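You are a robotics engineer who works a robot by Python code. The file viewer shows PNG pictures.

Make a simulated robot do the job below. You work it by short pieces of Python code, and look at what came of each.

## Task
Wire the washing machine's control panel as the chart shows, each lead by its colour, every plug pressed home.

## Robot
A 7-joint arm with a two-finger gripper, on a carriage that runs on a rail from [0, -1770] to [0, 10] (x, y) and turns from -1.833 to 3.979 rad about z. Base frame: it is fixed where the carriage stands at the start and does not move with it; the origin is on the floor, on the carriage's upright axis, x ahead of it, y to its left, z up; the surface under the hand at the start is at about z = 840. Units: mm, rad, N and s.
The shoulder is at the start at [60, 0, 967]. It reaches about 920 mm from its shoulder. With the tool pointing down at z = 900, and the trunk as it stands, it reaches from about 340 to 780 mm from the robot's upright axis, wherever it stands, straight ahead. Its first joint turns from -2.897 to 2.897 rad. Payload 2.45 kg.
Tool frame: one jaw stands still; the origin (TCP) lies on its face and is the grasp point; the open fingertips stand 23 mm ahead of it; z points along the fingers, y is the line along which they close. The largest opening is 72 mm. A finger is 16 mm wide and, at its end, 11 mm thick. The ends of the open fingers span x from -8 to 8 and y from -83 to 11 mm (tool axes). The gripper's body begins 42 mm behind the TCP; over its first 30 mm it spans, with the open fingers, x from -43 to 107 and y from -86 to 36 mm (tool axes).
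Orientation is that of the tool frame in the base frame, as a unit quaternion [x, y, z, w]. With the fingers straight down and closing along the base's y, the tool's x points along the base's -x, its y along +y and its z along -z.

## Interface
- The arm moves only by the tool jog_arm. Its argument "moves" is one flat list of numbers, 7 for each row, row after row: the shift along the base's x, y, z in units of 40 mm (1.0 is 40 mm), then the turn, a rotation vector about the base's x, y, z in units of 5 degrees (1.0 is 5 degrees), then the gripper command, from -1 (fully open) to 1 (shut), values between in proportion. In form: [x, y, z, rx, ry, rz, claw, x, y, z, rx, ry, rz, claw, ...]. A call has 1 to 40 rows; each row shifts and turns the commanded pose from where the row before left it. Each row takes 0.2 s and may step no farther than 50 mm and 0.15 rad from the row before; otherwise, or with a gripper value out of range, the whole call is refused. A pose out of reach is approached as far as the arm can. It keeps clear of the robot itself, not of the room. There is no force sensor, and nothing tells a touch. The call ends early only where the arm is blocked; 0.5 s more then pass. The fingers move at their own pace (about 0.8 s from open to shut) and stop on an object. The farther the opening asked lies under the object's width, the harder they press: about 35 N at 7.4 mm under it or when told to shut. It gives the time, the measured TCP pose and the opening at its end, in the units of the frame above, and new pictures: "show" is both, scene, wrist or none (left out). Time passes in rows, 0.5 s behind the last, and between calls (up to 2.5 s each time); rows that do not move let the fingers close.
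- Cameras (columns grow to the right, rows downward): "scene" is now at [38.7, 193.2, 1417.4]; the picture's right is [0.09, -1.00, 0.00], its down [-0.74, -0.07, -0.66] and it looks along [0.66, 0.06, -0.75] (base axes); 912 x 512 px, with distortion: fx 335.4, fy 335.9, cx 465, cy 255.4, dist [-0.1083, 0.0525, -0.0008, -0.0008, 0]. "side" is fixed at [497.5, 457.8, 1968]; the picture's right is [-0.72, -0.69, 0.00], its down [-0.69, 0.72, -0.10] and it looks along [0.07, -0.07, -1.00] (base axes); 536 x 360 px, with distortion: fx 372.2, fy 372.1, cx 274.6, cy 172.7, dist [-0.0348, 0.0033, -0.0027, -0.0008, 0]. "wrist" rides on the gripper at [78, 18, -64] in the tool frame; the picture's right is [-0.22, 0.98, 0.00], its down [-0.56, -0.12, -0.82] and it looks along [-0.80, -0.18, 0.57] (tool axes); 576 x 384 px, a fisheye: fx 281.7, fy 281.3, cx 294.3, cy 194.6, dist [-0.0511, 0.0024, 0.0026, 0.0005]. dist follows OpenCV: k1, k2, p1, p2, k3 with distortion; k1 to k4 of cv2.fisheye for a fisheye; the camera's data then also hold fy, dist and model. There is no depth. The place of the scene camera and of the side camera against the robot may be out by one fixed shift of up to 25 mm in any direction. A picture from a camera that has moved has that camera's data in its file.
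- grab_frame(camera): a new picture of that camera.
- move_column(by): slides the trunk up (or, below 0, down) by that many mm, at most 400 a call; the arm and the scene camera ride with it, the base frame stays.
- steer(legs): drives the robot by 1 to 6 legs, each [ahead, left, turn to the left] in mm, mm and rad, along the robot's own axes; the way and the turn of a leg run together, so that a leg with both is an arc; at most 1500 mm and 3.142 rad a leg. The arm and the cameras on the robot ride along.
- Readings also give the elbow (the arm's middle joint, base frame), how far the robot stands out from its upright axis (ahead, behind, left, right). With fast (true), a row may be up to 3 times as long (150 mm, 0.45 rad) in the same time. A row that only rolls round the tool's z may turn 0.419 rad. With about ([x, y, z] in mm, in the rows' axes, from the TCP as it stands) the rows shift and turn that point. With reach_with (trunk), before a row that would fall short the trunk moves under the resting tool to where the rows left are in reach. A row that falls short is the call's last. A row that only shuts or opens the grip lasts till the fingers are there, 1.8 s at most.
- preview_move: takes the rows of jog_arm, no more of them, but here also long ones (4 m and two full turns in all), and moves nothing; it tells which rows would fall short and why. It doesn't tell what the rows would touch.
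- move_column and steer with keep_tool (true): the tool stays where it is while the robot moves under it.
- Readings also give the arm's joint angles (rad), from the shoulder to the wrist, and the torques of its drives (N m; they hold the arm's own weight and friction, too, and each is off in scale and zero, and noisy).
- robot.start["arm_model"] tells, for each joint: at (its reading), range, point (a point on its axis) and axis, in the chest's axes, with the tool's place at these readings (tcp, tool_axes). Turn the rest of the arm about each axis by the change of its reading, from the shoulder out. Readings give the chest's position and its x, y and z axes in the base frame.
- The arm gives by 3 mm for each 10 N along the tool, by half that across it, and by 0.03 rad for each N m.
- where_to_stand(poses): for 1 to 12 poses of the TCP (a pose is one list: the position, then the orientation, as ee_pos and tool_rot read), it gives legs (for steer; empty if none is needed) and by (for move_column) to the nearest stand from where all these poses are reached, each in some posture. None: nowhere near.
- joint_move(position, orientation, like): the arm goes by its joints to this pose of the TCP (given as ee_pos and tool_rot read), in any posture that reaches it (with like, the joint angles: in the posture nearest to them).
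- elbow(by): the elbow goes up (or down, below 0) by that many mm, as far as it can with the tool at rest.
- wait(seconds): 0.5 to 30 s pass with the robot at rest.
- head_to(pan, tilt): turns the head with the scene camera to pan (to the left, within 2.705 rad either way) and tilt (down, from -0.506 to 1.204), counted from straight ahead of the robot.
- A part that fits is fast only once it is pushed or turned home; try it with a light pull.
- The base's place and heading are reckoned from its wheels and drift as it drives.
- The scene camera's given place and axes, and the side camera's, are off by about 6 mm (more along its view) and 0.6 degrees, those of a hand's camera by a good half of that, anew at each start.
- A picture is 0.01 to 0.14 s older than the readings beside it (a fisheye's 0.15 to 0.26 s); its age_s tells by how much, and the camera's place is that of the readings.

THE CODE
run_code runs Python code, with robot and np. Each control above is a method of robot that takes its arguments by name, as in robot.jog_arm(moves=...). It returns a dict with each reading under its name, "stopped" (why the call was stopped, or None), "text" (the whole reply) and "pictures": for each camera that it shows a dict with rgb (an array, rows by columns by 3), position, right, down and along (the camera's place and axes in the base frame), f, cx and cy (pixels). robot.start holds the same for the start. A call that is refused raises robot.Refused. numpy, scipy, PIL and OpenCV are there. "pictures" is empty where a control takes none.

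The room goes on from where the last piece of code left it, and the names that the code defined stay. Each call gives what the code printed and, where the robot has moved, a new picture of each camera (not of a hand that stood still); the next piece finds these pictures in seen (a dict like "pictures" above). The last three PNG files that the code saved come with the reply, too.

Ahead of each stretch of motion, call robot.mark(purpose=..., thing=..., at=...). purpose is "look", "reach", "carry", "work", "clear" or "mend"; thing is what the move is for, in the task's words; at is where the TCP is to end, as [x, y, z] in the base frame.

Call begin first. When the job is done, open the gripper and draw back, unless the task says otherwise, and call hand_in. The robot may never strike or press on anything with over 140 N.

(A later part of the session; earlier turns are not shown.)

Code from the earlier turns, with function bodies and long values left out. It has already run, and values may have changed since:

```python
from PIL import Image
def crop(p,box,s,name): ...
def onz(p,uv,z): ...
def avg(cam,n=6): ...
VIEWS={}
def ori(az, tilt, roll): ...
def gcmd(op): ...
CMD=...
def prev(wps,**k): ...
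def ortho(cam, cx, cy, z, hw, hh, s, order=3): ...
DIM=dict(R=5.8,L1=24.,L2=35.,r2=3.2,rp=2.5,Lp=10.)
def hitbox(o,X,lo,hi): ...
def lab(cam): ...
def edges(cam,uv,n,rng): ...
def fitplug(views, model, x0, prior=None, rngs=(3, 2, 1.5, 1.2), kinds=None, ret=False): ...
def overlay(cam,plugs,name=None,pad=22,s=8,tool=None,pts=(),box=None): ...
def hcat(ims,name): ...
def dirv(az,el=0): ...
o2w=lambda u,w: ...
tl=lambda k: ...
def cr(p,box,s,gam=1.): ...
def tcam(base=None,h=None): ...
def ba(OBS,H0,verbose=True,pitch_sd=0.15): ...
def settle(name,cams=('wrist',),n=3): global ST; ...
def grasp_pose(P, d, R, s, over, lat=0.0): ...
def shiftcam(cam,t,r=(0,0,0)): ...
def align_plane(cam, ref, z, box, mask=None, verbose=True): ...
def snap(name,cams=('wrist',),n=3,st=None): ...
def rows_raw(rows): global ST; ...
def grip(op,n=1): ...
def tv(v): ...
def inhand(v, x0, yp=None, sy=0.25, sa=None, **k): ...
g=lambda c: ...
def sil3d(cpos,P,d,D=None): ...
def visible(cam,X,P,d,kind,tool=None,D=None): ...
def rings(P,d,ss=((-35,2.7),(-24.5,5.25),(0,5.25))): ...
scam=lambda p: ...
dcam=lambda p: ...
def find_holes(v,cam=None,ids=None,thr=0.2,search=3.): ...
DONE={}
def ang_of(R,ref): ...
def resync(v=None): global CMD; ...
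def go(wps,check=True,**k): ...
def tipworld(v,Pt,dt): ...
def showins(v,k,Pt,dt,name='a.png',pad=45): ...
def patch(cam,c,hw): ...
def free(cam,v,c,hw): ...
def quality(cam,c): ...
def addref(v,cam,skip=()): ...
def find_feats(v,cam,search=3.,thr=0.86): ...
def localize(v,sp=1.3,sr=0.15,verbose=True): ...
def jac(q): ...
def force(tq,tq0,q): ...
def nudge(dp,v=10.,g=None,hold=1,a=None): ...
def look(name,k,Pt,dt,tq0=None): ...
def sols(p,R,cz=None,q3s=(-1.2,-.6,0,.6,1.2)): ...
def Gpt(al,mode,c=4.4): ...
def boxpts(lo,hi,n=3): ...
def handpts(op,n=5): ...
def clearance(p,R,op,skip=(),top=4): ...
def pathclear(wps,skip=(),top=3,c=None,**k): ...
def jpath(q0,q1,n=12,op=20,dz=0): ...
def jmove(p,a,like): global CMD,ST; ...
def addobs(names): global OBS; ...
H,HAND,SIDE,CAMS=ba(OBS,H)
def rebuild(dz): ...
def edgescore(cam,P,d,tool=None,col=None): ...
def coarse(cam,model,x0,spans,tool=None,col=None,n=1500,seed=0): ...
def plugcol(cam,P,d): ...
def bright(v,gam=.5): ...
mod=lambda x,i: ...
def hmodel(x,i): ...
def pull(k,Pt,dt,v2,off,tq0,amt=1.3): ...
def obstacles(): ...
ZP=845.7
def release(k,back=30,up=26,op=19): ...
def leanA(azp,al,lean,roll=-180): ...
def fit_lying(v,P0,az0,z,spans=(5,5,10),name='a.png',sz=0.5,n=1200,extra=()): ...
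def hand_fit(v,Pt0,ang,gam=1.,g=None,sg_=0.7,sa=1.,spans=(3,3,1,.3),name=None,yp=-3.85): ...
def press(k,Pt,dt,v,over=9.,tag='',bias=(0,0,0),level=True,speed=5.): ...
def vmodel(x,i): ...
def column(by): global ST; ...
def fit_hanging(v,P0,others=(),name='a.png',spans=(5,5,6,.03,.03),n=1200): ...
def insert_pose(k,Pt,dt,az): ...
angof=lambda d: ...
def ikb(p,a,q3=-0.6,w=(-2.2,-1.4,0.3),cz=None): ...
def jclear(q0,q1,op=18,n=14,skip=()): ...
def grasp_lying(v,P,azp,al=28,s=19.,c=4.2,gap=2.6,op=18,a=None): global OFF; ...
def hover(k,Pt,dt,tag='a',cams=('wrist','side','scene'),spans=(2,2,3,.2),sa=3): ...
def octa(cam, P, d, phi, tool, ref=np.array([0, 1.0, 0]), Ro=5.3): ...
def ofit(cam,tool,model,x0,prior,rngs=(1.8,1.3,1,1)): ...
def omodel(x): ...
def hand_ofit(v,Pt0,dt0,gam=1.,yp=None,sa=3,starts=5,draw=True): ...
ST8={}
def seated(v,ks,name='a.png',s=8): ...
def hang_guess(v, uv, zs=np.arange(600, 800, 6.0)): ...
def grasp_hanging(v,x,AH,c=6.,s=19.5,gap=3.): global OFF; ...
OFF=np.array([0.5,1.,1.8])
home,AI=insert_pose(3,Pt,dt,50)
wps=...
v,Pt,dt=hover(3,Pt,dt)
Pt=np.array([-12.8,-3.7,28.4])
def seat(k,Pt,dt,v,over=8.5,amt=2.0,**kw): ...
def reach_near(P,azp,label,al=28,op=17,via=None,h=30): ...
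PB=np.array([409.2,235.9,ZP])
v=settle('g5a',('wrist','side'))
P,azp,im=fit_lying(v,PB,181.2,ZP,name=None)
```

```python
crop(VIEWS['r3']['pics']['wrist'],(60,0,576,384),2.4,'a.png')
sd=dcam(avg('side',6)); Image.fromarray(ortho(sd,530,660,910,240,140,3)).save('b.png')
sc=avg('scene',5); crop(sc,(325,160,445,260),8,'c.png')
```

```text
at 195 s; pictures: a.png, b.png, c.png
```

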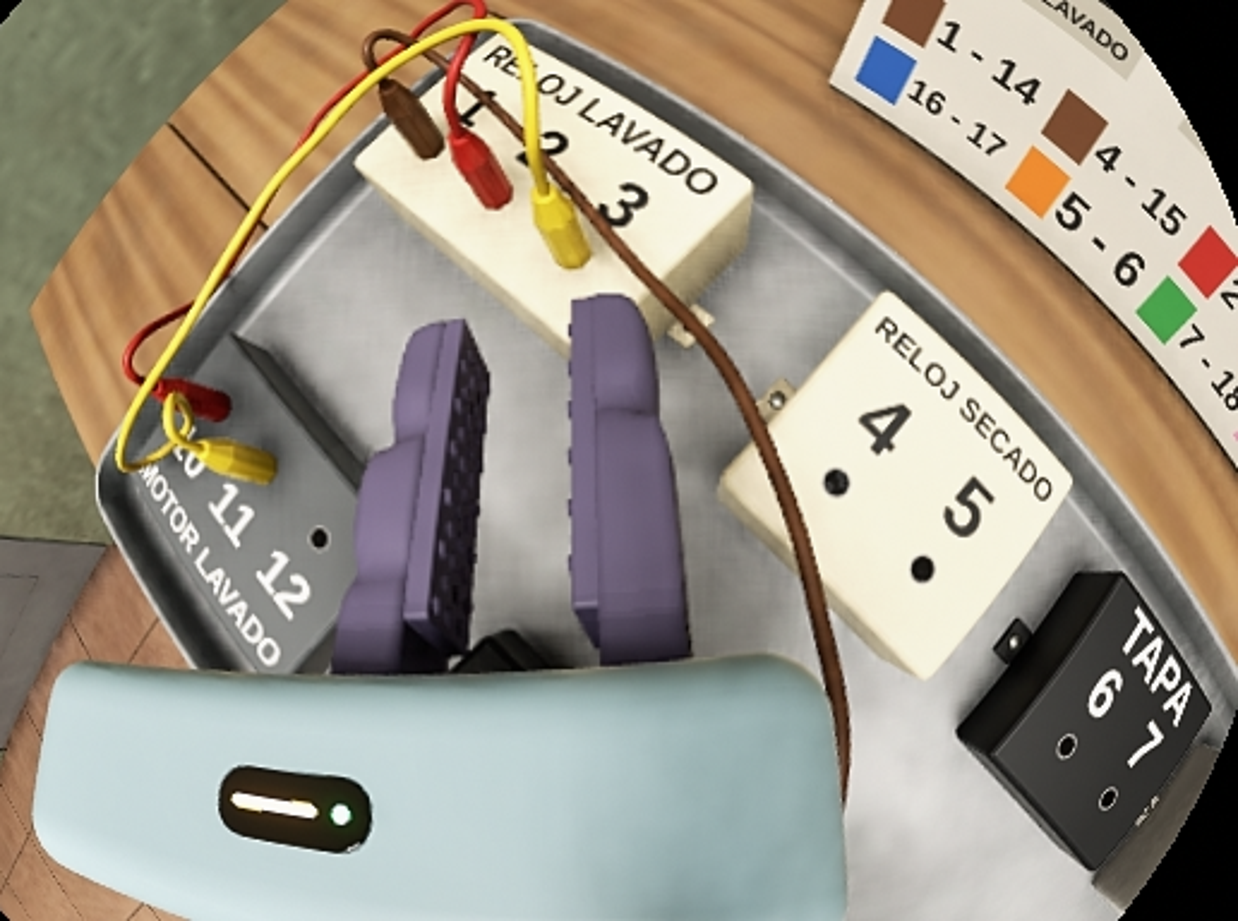

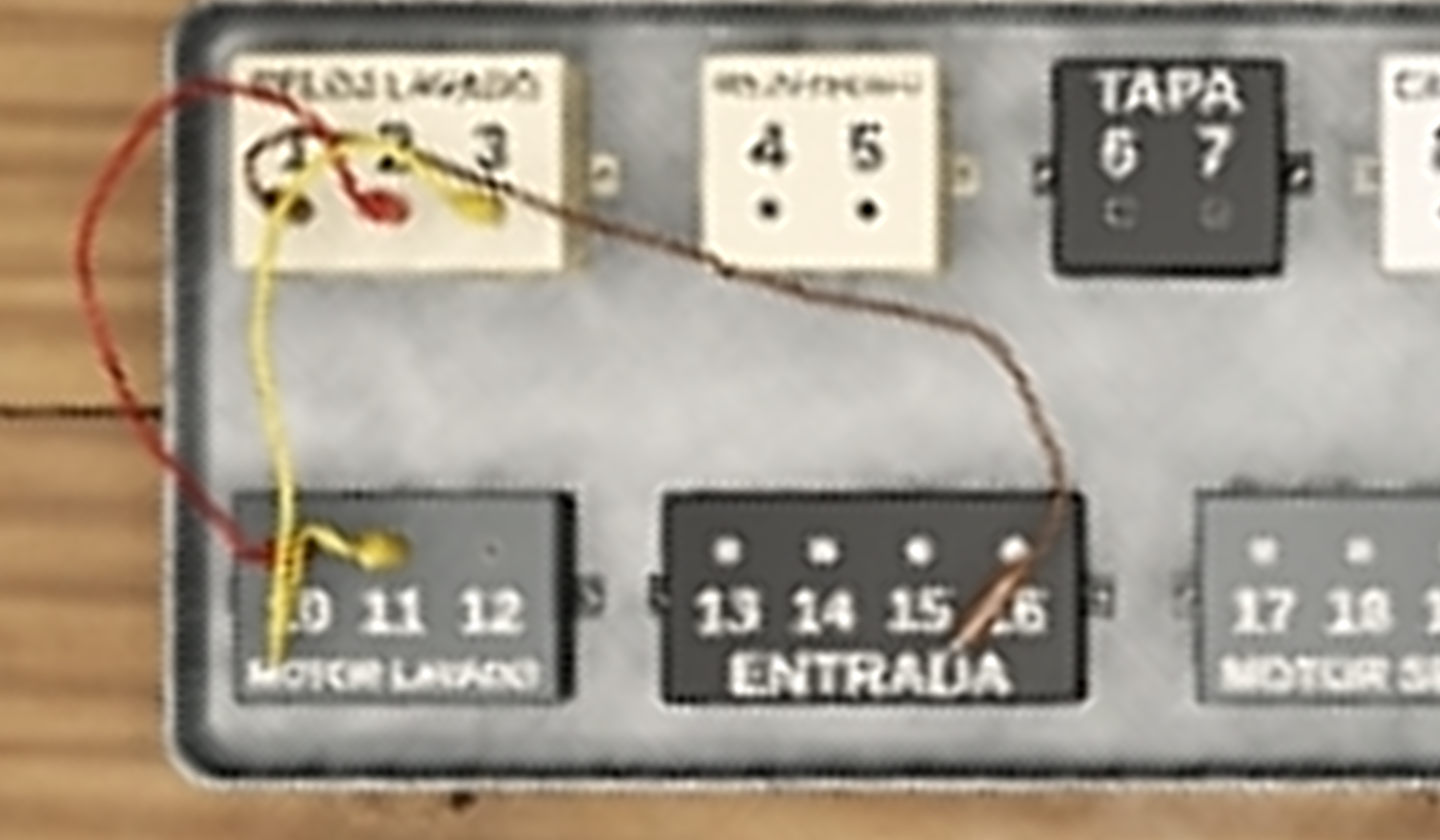

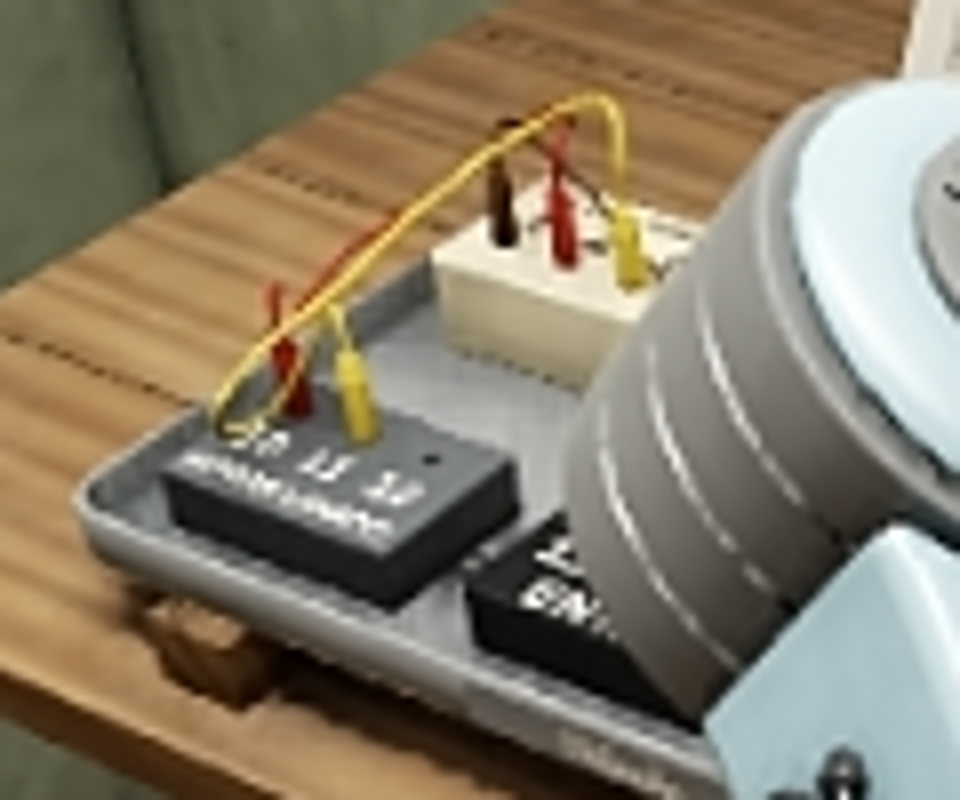

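```python
del DONE[14]
Pt0,dG=grasp_lying(v,np.array([408.2,235.4,846.0]),180.8,op=17,c=4.3)
v=settle('g5b',n=4); Pt,dt,_=hand_fit(v,Pt0,152,gam=.6,name='a.png'); print(Pt0)
def carry_first(k,Pt,dt,az,label,ty=None,v=35):
    global OFF
    OFF=np.array([0.2,0.6,1.2]); home,AI=insert_pose(k,Pt,dt,az); print(home,AI,clearance(home,ori(*AI),9,top=3)); p=CMD['p']; a0=CMD['a'][0]
    ty=ty or H[k][1]+8; y1=ty-45*np.sin(np.radians(az)); ya=max(p[1]+30,min(280,p[1]+110))
    for dl in(10,0,20,-10):
        aa=lambda x,y:np.degrees(np.arctan2(y-54,x-38))
        wps=[(p+[-10,0,60],(a0,-16,-180),1),([0.5*p[0]+185,p[1]+8,1075],(a0*.6+3+dl*.5,15,-180),1),([325,ya,1220],(aa(325,ya)*.6+dl,45,-180),1)]
        if y1-ya>330: wps.append(([300,ya+0.42*(y1-ya),1195],(min(aa(300,ya+0.42*(y1-ya))*.8+dl,az+10),58,-180),1))
        wps+=[([305,y1-55,1085],(az+dl*.4,60,-180),1),([345,y1,1025],(az,61,-180),1),([home[0]-48,y1*.4+home[1]*.6,home[2]+56],AI,1),(home+[0,0,24]-OFF,AI,1)]
        t=prev(wps+[(home-[0,0,9],AI,1)],v=44)
        if 'every row' in t[1]: break
        print(dl,t)
    robot.mark(purpose="carry",thing=label,at=[float(x) for x in home]); print('dl',dl,pathclear(wps,skip=('table',))); go(wps,v=v)
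```

```text
grasp [431.02 229.22 865.76] [(0.9, 'fix', 'table'), (0.9, 'mov', 'table'), (14.3, 'body', 'rimR')]
t 196.4 n 5 pos [431.9 229.  865.2] err [ 1.34 -0.26 -0.46] rot err [-0.28  0.01 -0.02] op 16.7 q [-0.19  1.09 -1.16  1.82 -1.67 -1.84  0.08] chestz 984.8
opening 8.9 None
in hand [-10.96  27.3  152.28  -3.77] [0.74 0.75 0.44 0.25] rms 0.29 g 18.96 shoulder beyond pad 4.6
[-10.79  -3.9   28.12]
at 198 s; pictures: scene, wrist, side, a.png
```

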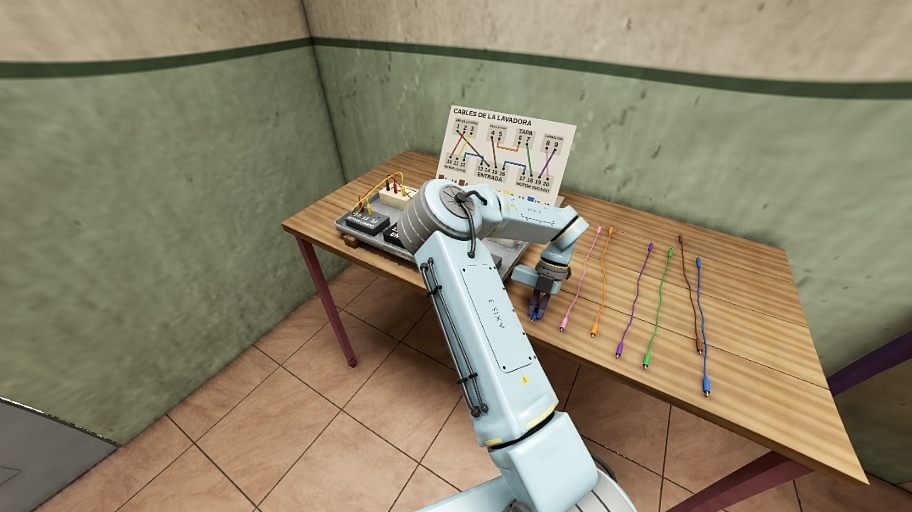

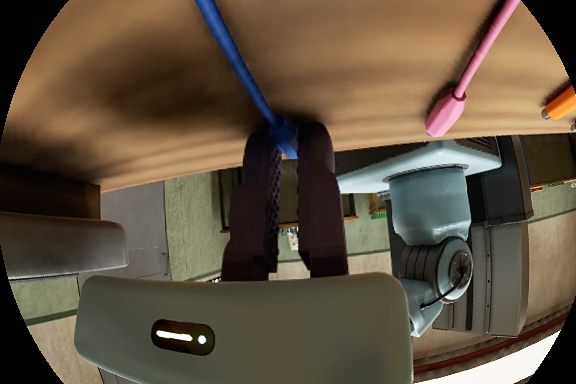

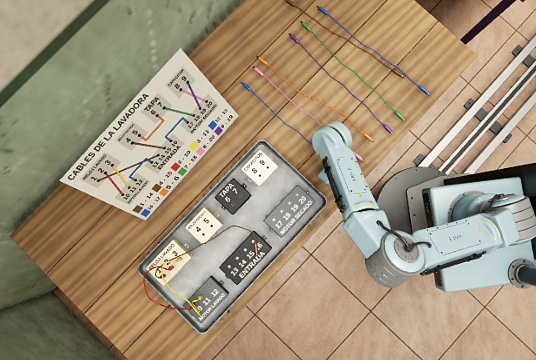

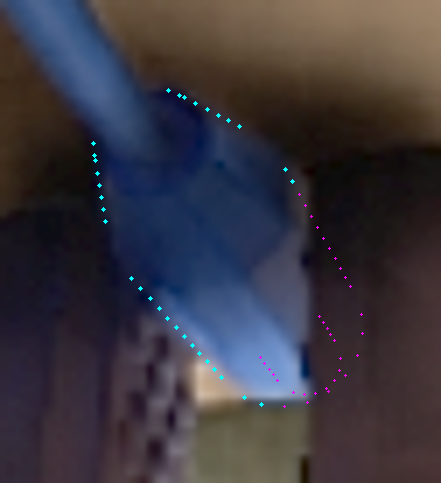

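```python
carry_first(12,Pt,dt,48,"blue lead to socket 12",ty=738)
v,Pt,dt=hover(12,Pt,dt)
```

```text
[476.54 722.22 925.02] (48, np.float64(62.27587026863489), -180) [(4.6, 'fix', 'blk10'), (4.6, 'mov', 'blk10'), (7.1, 'box', 'blk13')]
dl 10 [(15.2, 'mov', 'plug11'), (17.5, 'body', 'rimR'), (27.5, 'fix', 'plug11')]
t 204.5 n 32 pos [477.6 720.3 948.6] err [ 1.26 -1.32  0.78] rot err [-0.    0.05  0.12] op 8.9 q [-0.69  1.46 -1.53  1.23 -0.75 -0.79 -0.65] chestz 982.8
feats 9 holes [4, 14, 15] rms 0.09 true [477.57 722.61 948.66] +- [0.11 0.15 0.13] true-cmd [1.23 0.99 0.84] [-0.13  0.07 -0.  ] true-read [0.37 2.21 0.26]
in hand [ -9.76  26.7  151.04  -3.21] [0.84 0.83 0.49 0.28] rms 0.33 g 19.09 shoulder beyond pad 3.3
tip-hole [ 1.57  0.12 15.03] axis deg [0.76 0.79]
at 205 s; pictures: scene, wrist, side, a.png
```

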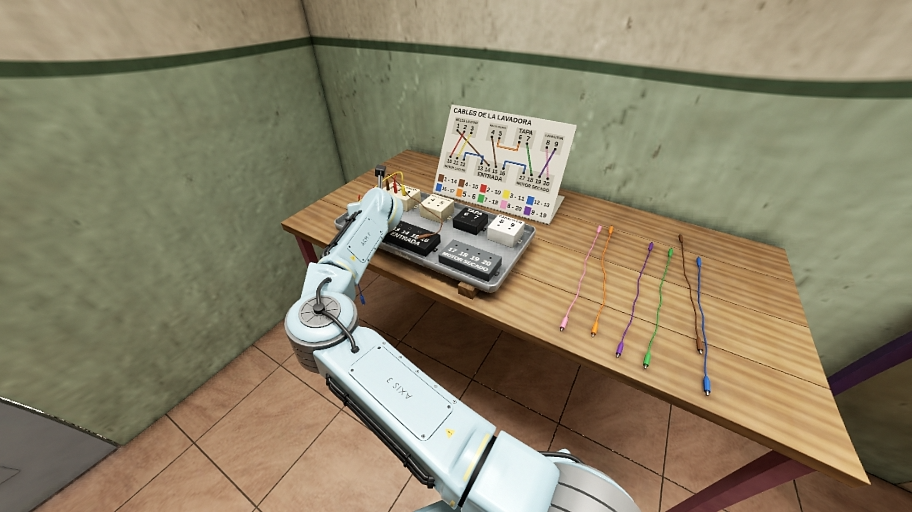

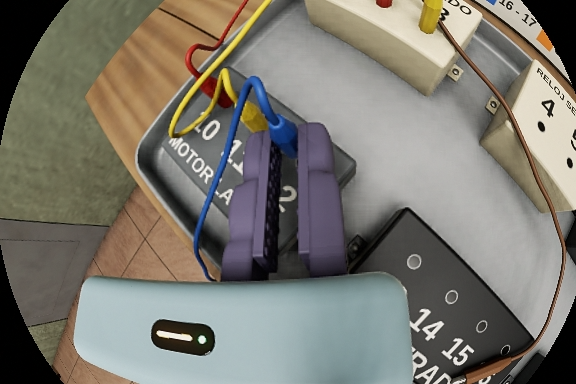

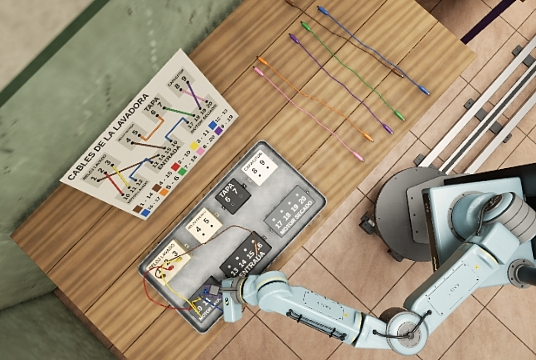

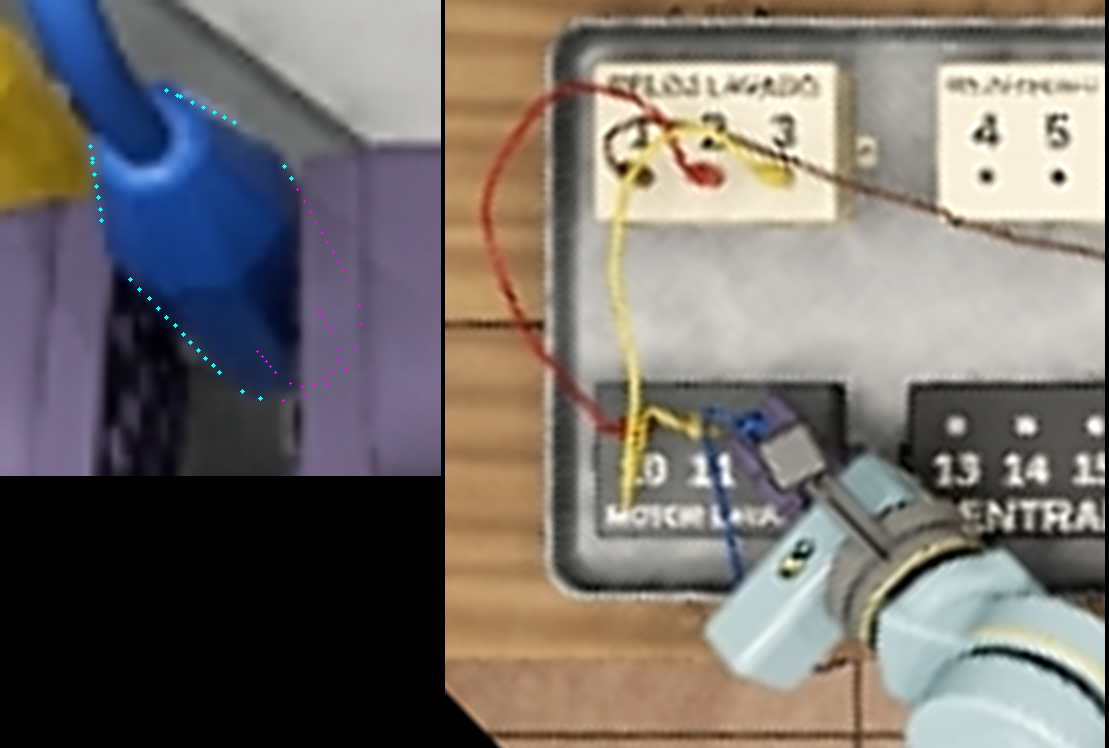

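```python
Pt=np.array([-10.4,-3.7,27.2]); dt=dirv(0,151.7)
print(seat(12,Pt,dt,v))
```

```text
i12_p nf 6 tip-hole [-0.06 -0.44 -9.34] axis [0.48 1.22] true-cmd [ 0.86 -0.1   9.56] F [ 3.29  4.62 15.89] [  0.58 -17.76  -2.37  -0.1 ] op 8.9
   lag [-0.37 -1.09  8.72]
in hand [-11.61  27.53 153.29  -3.76] [0.79 0.82 0.51 0.28] rms 0.27 g 18.73 shoulder beyond pad 5.3
i12_q nf 6 tip-hole [-0.14 -0.58 -9.26] axis [-0.14  0.16] true-cmd [ 1.54  1.4  -0.67] F [ 2.72  5.6  -2.84] [  1.34 -30.17 -10.66  -0.34] op 8.9
   lag [ 0.31  0.42 -1.5 ]
True
at 209 s; pictures: scene, wrist, side, a.png
```

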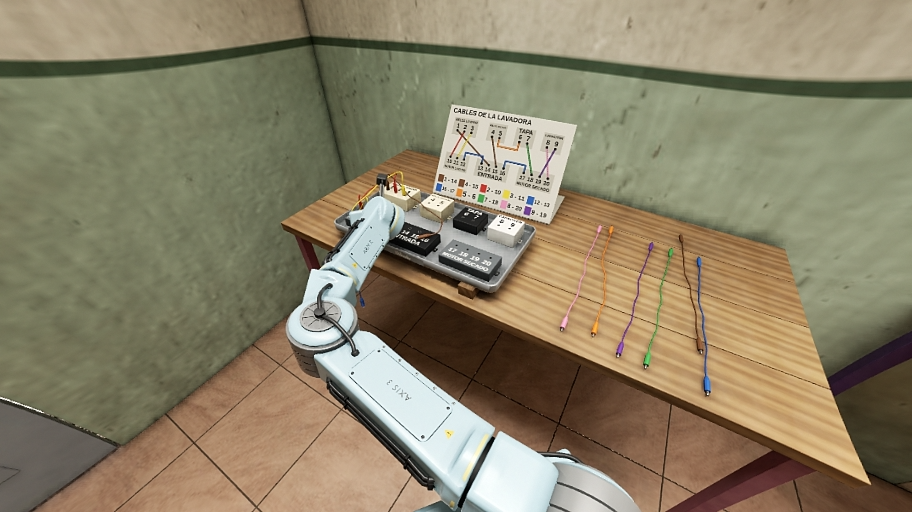

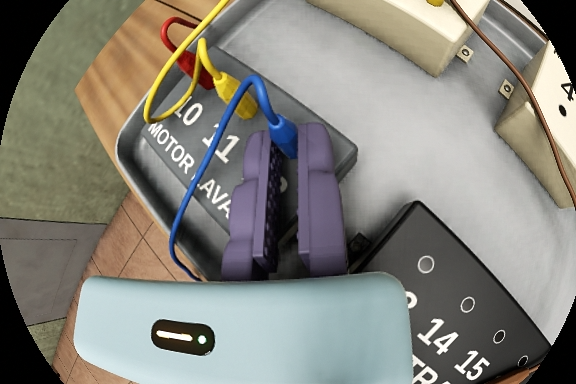

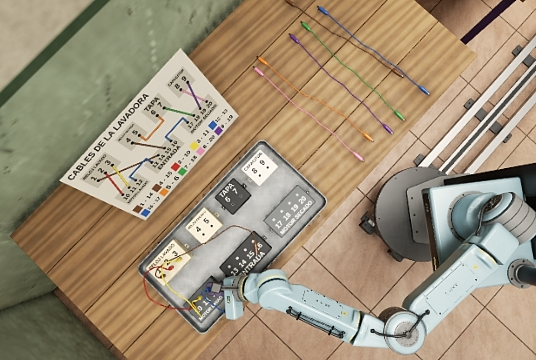

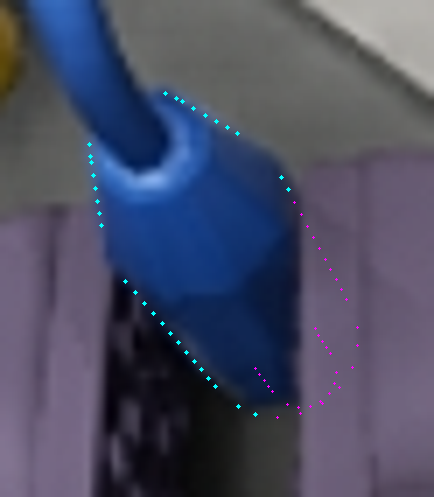

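```python
DONE[12]='blue'
def seated(v,ks,name='a.png',s=7,others=()):
    ims=[]; V=[(w['cam'],(*w['loc'],w['op'])) for w in(v,)+tuple(others)]
    for k in ks:
        def mod(x,i): d=np.array([x[1],x[2],-1.]); d/=np.linalg.norm(d); return H[k]+[x[3],x[4],-5+x[0]]-5*d,d,DIM
        best=None
        for t in((0,0),(.06,0),(-.06,0),(0,.06),(0,-.06)):
            x,sg,e=fitplug(V,mod,[0.2,*t,0,0],prior=lambda x:np.r_[x[1:3]/.08,x[3:]/.15],kinds=['side','taper','rim','rear'],rngs=(2,1.5,1,1))
            sc=sum(edgescore(c,*mod(x,0)[:2],tl_) for c,tl_ in V)-3*e
            if best is None or sc>best[0]: best=(sc,x,sg,e)
        _,x,sg,e=best; print(k,DONE.get(k),'shoulder above block %.2f +- %.2f'%(x[0],sg[0]),'tilt',np.degrees(x[1:3]).round(1),'rms %.2f'%e)
        P,d,_=mod(x,0); ims.append(overlay(V[0][0],[],pts=rings(P,d,((-35.3,2.7),(-24.5,5.2),(0,5.2))),pad=10,s=s))
    hcat(ims,name)
def letgo(k,back=55,up=26,op=17):
    nudge(np.array([0,0,-1.3]),v=4,hold=0)
    go(release(k,back=back,up=up,op=op),v=30); v=settle('r%d'%k,('wrist','side')); localize(v); return v
v=letgo(12); seated(v,[11,12]); seated(VIEWS['r3'],[1,2,3],name='b.png')
```

```text
opening 17.0 None
t 211.4 n 4 pos [439.8 676.9 951.6] err [-0.19 -0.77  0.94] rot err [-0.13 -0.18  0.06] op 17.0 q [-0.83  1.44 -1.54  1.51 -0.61 -0.9  -0.8 ] chestz 986.0
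feats 25 holes [4, 5, 13, 14, 15] rms 0.21 true [441.72 677.83 952.09] +- [0.07 0.1  0.11] true-cmd [1.73 0.16 1.44] [-0.15 -0.17  0.09] true-read [0.32 2.13 0.99]
11 yellow shoulder above block 0.83 +- 0.34 tilt [-0.1  1.1] rms 0.33
12 blue shoulder above block -0.05 +- 0.52 tilt [0.2 1.5] rms 0.20
1 brown shoulder above block 0.84 +- 0.37 tilt [1.6 3.1] rms 0.23
2 red shoulder above block 0.64 +- 0.39 tilt [2.7 4.1] rms 0.20
3 yellow shoulder above block -0.88 +- 1.01 tilt [0.9 0.1] rms 0.34
at 212 s; pictures: scene, wrist, side, a.png, b.png
```

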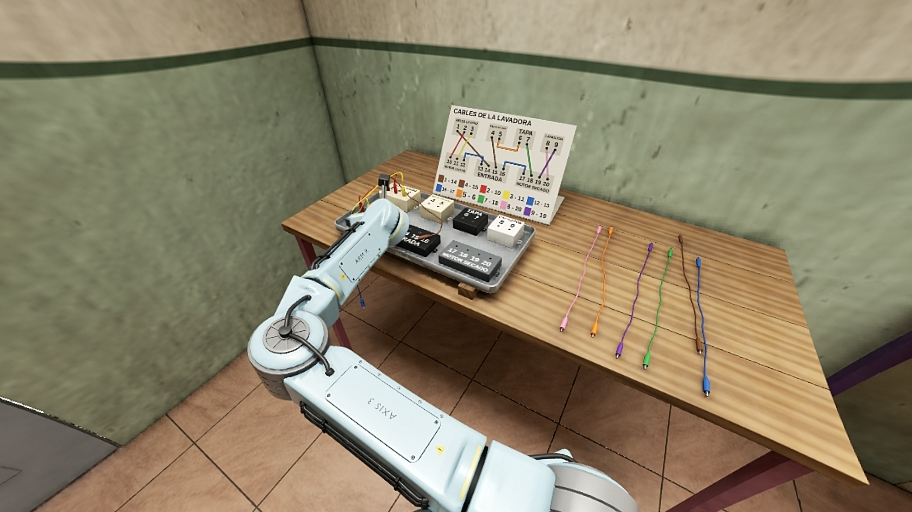

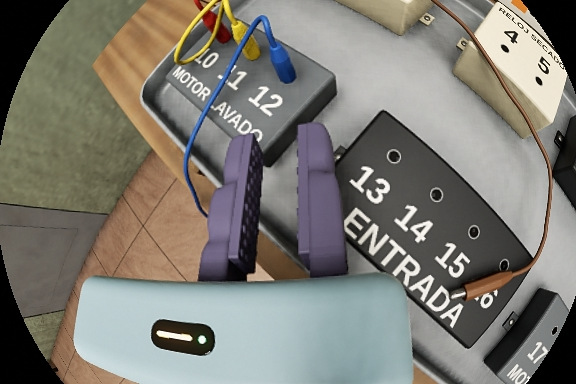

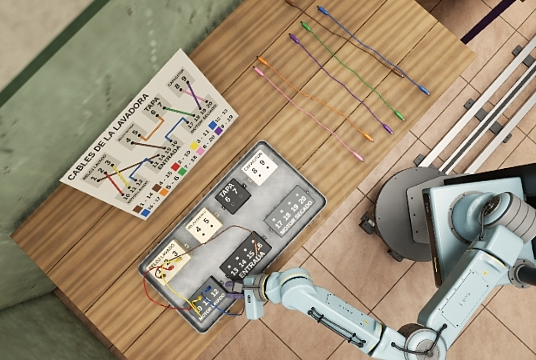

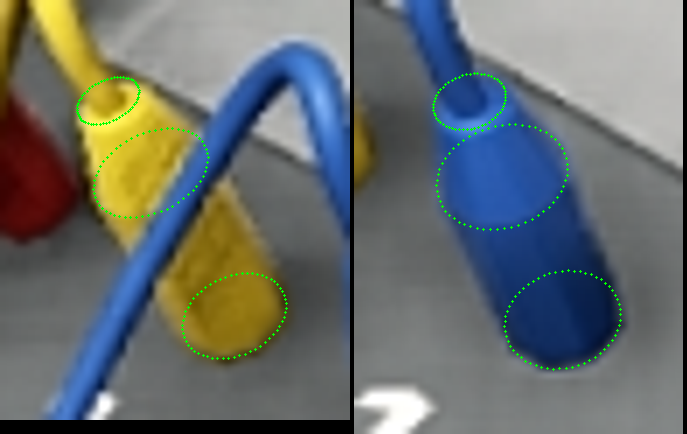

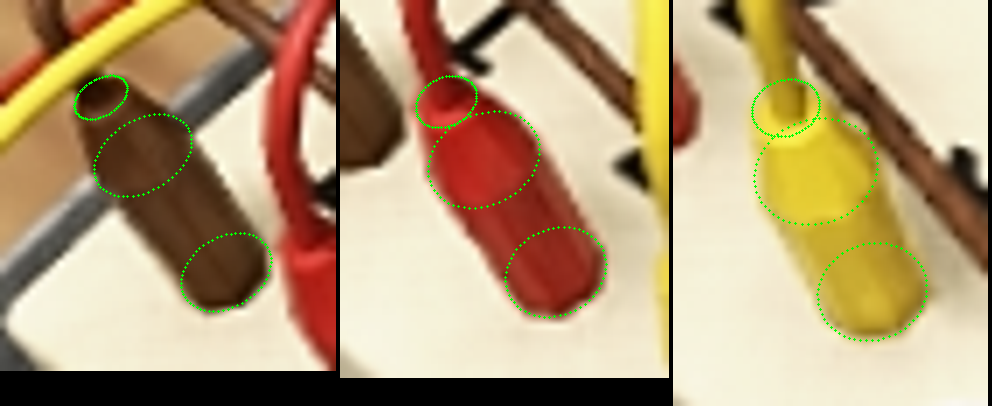

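```python
import inspect
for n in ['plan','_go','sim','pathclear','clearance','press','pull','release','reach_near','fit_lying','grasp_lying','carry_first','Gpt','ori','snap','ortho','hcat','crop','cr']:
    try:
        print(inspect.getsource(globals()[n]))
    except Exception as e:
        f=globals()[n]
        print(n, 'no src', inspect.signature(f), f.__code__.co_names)
from PIL import Image
sc=avg('scene',3); sd=avg('side',3); wr=avg('wrist',2)
print(type(sc), sc.keys() if isinstance(sc,dict) else '')
```

```text
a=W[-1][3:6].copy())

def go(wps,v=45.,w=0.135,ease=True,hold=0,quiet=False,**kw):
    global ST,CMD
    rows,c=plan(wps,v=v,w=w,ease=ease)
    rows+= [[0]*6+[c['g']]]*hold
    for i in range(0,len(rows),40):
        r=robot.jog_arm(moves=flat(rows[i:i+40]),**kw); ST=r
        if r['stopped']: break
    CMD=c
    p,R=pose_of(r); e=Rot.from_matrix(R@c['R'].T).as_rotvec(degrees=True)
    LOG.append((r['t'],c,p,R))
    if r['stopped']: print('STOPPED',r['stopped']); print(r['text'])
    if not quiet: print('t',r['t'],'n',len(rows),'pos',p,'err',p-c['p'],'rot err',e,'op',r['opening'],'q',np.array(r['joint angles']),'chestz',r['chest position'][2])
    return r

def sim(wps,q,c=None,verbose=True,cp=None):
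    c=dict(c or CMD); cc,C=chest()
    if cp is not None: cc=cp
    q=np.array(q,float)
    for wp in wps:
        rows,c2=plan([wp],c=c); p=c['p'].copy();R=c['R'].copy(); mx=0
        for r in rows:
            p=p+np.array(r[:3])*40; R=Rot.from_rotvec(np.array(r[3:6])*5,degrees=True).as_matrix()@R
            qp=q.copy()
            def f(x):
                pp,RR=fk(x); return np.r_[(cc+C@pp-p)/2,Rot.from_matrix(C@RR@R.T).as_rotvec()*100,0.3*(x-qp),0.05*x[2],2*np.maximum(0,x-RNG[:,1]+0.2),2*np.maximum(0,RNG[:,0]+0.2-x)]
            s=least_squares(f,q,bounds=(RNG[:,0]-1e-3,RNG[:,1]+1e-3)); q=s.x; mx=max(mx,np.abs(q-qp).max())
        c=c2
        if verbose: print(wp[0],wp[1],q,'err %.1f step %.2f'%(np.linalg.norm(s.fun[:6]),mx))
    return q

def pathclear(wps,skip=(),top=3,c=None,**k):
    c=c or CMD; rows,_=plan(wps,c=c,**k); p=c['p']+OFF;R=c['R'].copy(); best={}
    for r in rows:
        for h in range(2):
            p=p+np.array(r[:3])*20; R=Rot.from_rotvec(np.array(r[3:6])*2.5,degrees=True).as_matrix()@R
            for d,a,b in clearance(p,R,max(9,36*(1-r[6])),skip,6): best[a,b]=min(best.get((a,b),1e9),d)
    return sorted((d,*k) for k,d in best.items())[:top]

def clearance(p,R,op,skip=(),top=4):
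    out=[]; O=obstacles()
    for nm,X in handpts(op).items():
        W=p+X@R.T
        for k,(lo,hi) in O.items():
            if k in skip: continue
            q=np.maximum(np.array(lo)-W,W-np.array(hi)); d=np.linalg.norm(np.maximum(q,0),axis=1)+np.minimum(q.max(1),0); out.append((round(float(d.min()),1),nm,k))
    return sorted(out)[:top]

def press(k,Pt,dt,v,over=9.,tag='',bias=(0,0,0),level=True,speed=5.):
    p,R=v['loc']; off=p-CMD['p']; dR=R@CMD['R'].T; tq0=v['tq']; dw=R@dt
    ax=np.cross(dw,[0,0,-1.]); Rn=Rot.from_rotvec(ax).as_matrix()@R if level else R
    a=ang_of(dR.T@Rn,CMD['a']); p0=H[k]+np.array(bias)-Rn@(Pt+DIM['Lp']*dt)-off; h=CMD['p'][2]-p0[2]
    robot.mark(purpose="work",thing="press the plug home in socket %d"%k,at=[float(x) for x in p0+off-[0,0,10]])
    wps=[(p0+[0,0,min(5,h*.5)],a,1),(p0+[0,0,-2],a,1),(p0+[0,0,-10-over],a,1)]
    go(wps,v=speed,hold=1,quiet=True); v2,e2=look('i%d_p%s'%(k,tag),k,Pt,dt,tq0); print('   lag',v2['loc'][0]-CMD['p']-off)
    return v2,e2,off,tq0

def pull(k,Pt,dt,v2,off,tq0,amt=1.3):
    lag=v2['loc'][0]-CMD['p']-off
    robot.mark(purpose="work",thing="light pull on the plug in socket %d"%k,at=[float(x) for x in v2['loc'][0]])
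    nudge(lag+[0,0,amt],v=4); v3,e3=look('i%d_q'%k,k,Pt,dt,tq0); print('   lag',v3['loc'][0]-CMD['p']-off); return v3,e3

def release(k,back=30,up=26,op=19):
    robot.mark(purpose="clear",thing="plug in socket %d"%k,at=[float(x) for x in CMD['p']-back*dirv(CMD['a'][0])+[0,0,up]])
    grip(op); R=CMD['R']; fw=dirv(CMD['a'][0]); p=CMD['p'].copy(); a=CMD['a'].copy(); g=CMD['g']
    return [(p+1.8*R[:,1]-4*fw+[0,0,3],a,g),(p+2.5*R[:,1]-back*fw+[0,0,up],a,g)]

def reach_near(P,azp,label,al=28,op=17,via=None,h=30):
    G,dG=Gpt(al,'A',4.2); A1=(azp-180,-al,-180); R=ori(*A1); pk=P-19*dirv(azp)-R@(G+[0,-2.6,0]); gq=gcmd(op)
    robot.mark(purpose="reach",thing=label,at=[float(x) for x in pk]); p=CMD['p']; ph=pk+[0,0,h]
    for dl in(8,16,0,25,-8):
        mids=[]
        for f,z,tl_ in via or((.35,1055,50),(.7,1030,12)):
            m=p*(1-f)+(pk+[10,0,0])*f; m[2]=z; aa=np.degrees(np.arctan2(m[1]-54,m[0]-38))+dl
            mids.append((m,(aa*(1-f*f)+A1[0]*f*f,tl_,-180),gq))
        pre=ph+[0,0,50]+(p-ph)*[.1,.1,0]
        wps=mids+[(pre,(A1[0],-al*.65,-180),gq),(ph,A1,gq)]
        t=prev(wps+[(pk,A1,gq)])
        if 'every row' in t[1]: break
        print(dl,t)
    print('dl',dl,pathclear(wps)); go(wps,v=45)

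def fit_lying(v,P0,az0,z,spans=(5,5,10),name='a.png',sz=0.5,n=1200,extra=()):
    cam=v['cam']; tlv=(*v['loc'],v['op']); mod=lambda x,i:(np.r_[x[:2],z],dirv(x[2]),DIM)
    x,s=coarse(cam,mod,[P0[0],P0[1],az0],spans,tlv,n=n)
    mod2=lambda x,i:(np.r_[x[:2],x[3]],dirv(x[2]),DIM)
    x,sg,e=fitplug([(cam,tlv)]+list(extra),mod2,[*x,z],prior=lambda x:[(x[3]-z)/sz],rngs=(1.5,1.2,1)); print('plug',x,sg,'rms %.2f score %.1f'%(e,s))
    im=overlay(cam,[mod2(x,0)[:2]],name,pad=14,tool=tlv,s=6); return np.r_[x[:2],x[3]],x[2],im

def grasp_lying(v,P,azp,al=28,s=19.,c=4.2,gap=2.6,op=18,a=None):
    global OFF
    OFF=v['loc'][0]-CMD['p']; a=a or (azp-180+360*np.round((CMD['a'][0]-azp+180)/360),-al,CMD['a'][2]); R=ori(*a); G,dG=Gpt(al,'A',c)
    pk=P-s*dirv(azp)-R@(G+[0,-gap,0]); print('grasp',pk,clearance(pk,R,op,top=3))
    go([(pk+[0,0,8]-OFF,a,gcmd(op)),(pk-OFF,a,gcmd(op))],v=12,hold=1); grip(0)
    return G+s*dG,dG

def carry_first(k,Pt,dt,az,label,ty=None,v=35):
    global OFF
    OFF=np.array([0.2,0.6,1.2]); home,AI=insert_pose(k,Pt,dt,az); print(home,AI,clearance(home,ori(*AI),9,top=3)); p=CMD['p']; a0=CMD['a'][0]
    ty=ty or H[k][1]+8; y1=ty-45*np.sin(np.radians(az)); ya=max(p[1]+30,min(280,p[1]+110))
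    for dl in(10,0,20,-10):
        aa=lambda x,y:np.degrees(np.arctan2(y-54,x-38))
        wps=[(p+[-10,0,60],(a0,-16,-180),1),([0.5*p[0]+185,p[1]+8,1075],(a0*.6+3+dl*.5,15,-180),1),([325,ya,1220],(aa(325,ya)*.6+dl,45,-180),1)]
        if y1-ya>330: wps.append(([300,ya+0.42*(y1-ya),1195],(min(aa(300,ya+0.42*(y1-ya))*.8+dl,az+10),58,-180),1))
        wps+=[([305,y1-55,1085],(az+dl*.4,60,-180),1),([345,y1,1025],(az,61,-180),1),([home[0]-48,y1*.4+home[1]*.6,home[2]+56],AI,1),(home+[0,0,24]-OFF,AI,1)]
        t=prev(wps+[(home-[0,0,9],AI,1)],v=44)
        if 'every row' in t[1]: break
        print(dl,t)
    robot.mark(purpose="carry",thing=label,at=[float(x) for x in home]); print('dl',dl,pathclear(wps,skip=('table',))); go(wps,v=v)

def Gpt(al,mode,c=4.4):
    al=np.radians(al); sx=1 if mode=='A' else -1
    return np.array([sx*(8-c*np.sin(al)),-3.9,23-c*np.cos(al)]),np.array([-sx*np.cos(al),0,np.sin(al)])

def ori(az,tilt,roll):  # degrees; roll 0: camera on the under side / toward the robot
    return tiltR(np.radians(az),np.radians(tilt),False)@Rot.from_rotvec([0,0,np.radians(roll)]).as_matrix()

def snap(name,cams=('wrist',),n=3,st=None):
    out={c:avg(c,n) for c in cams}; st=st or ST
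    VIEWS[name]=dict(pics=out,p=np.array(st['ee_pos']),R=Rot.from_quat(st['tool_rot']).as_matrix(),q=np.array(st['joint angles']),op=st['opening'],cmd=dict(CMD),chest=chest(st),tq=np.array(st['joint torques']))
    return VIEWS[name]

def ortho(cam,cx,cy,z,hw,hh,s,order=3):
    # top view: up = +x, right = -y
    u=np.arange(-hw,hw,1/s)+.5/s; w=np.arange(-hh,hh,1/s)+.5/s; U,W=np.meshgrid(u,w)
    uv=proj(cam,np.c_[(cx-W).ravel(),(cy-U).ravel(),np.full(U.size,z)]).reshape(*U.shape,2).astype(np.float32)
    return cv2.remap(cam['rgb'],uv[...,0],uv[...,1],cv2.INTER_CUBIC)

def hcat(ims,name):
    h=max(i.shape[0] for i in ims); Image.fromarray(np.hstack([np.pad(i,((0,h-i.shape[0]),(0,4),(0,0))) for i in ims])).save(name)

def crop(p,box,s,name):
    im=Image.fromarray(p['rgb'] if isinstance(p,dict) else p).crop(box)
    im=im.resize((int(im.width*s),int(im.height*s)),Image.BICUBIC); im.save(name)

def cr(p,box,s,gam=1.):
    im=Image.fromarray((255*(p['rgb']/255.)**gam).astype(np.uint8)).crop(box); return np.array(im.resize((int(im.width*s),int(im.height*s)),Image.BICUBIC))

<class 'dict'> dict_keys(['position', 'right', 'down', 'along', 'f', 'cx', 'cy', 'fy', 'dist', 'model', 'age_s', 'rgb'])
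at 212 s; pictures: none, as the robot has not moved
```

```python
crop(sc,(0,0,912,512),1.6,'s.png'); crop(wr,(0,0,576,384),2,'w.png')
Image.fromarray(ortho(dcam(sd),600,400,880,560,340,1.4)).save('d.png')
```

```text
at 212 s; pictures: s.png, w.png, d.png
```

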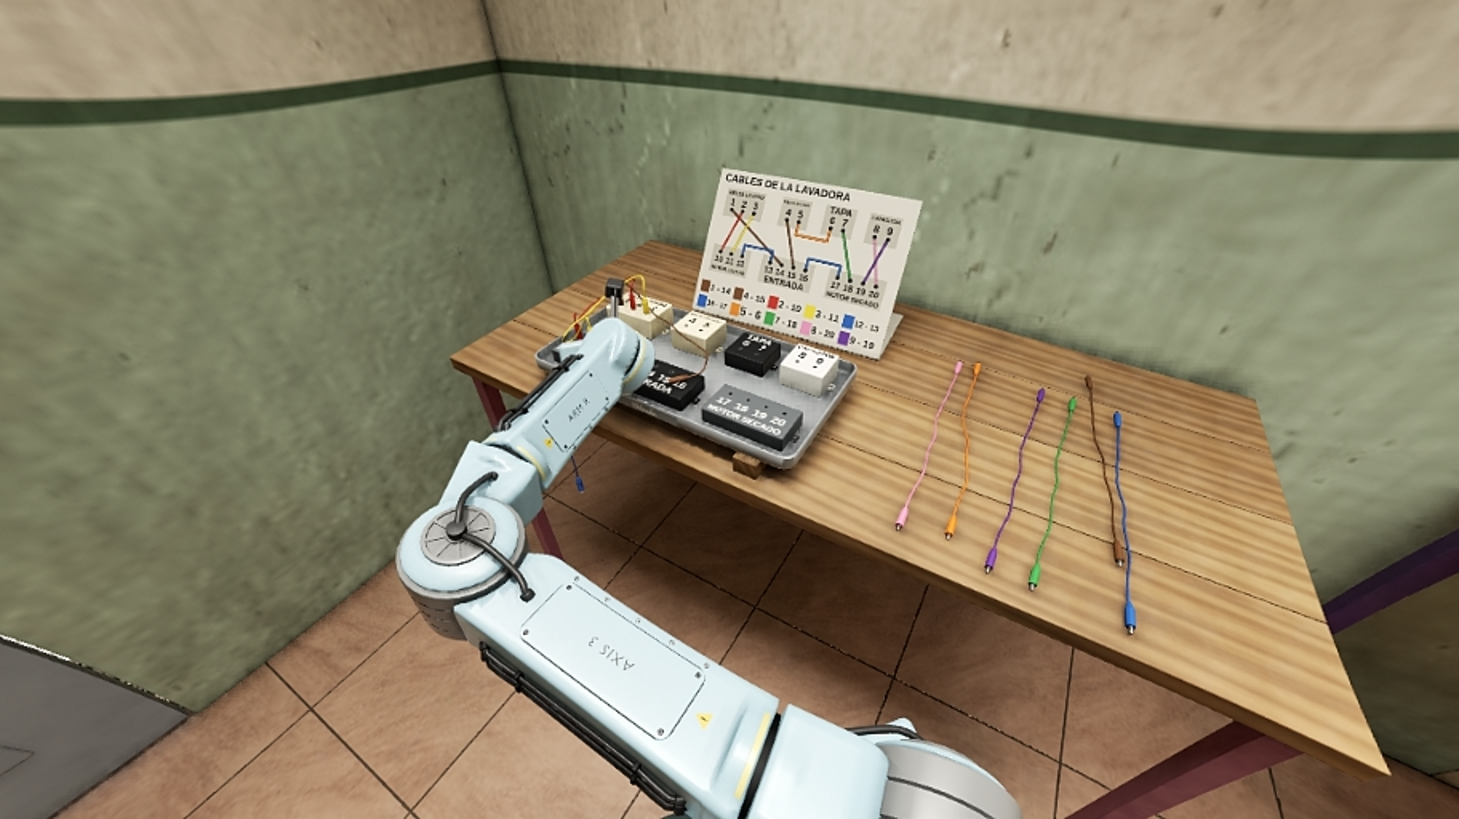

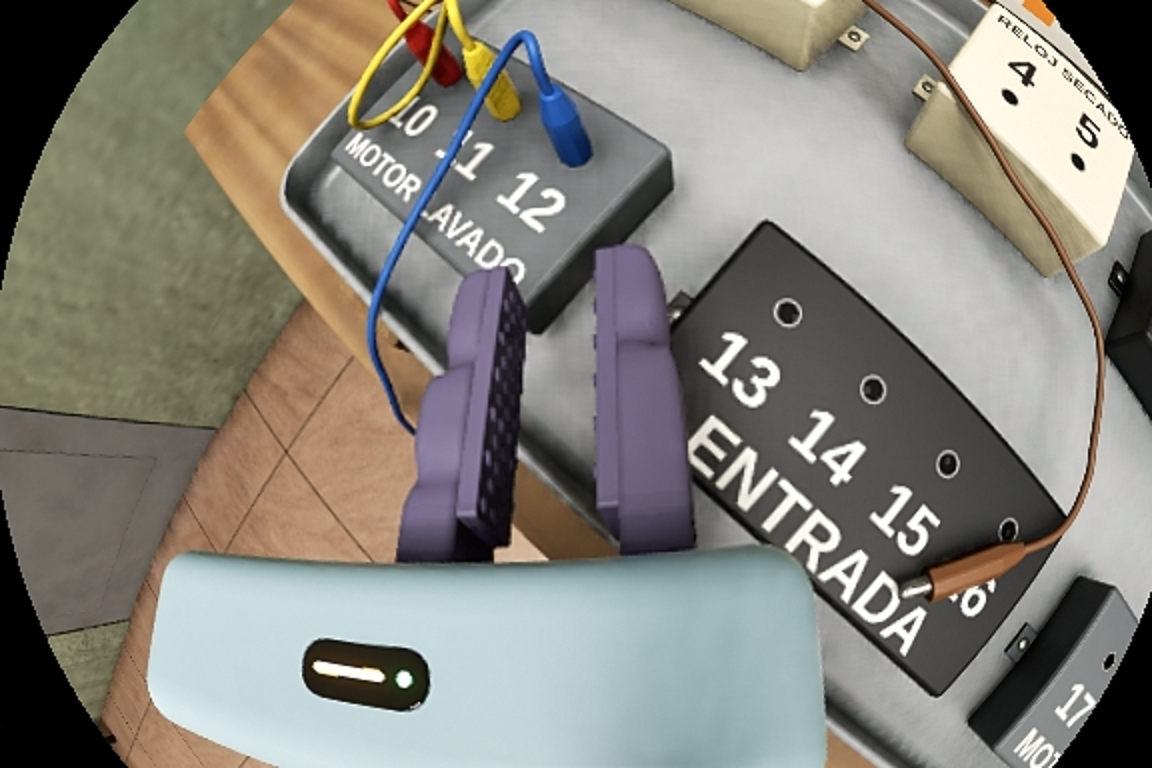

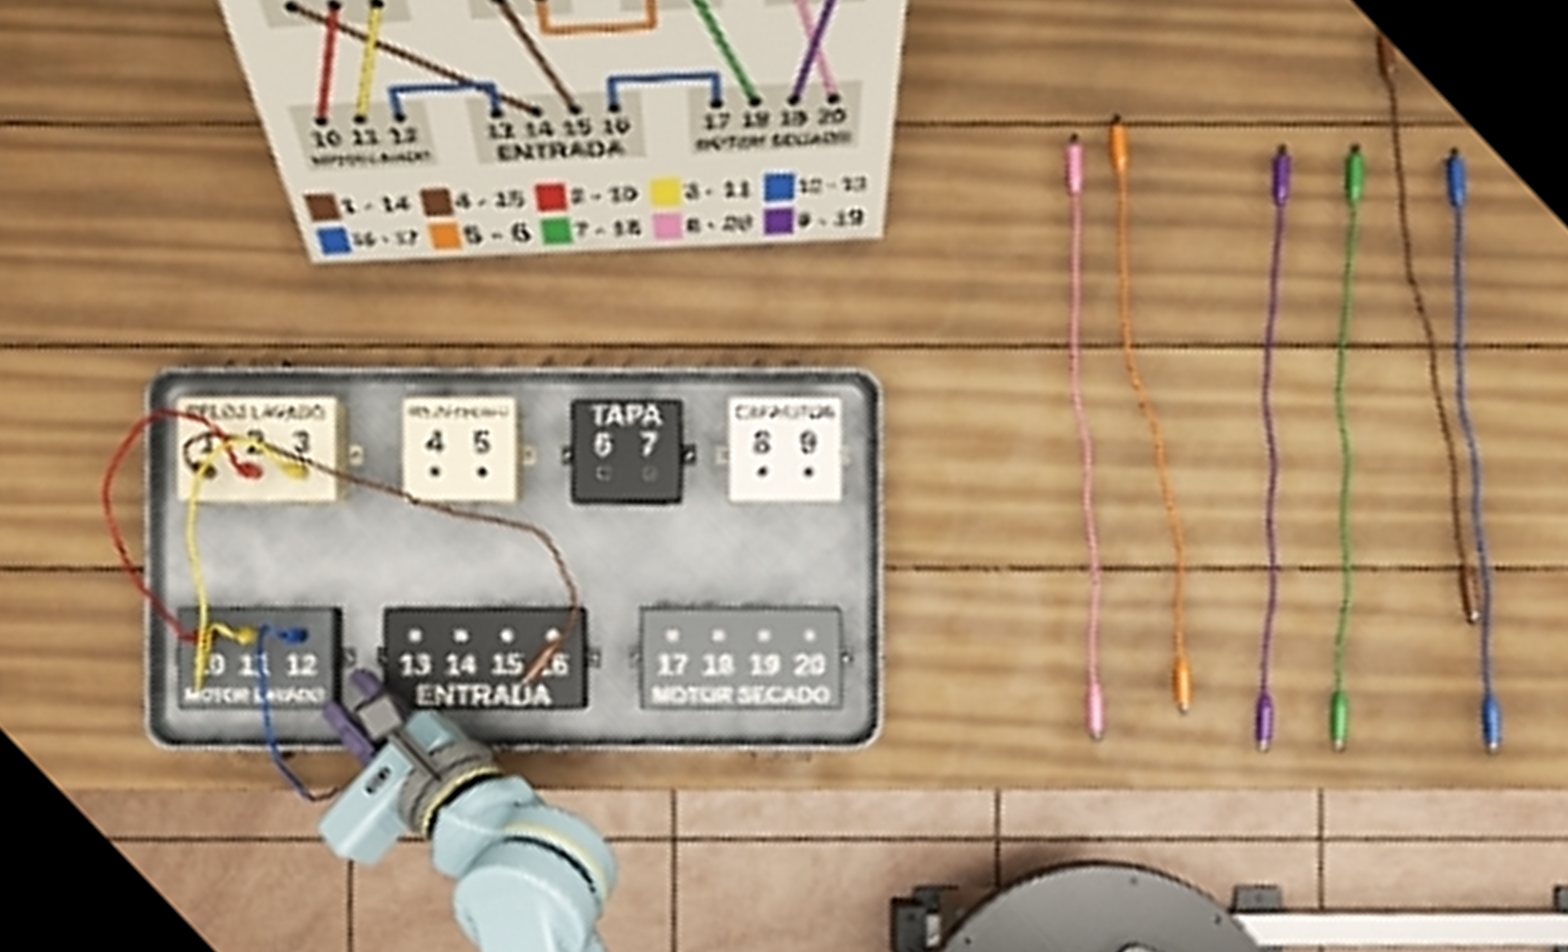

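```python
c=scam(sc)
for z in (620,640,660,680,700):
    print(z,onz(c,np.array([579.5,484])/1.6,z))
y=745
g28=gcmd(28)
wps=[([355,y-85,955],(48,60,-180),g28),([285,y-75,870],(42,60,-180),g28),([298,y-55,735],(38,63,-180),g28)]
print(prev(wps), pathclear(wps))
crop(sc,(330,260,400,330),10,'a.png')
```

```text
620 [[380.62 776.99 620.  ]]
640 [[369.19 760.98 640.  ]]
660 [[357.76 744.97 660.  ]]
680 [[346.32 728.96 680.  ]]
700 [[334.89 712.95 700.  ]]
(9, 'every row is in reach') [(32.3, 'fix', 'blk13'), (37.8, 'mov', 'rimF'), (39.3, 'mov', 'blk10')]
at 212 s; pictures: scene, wrist, side, a.png
```

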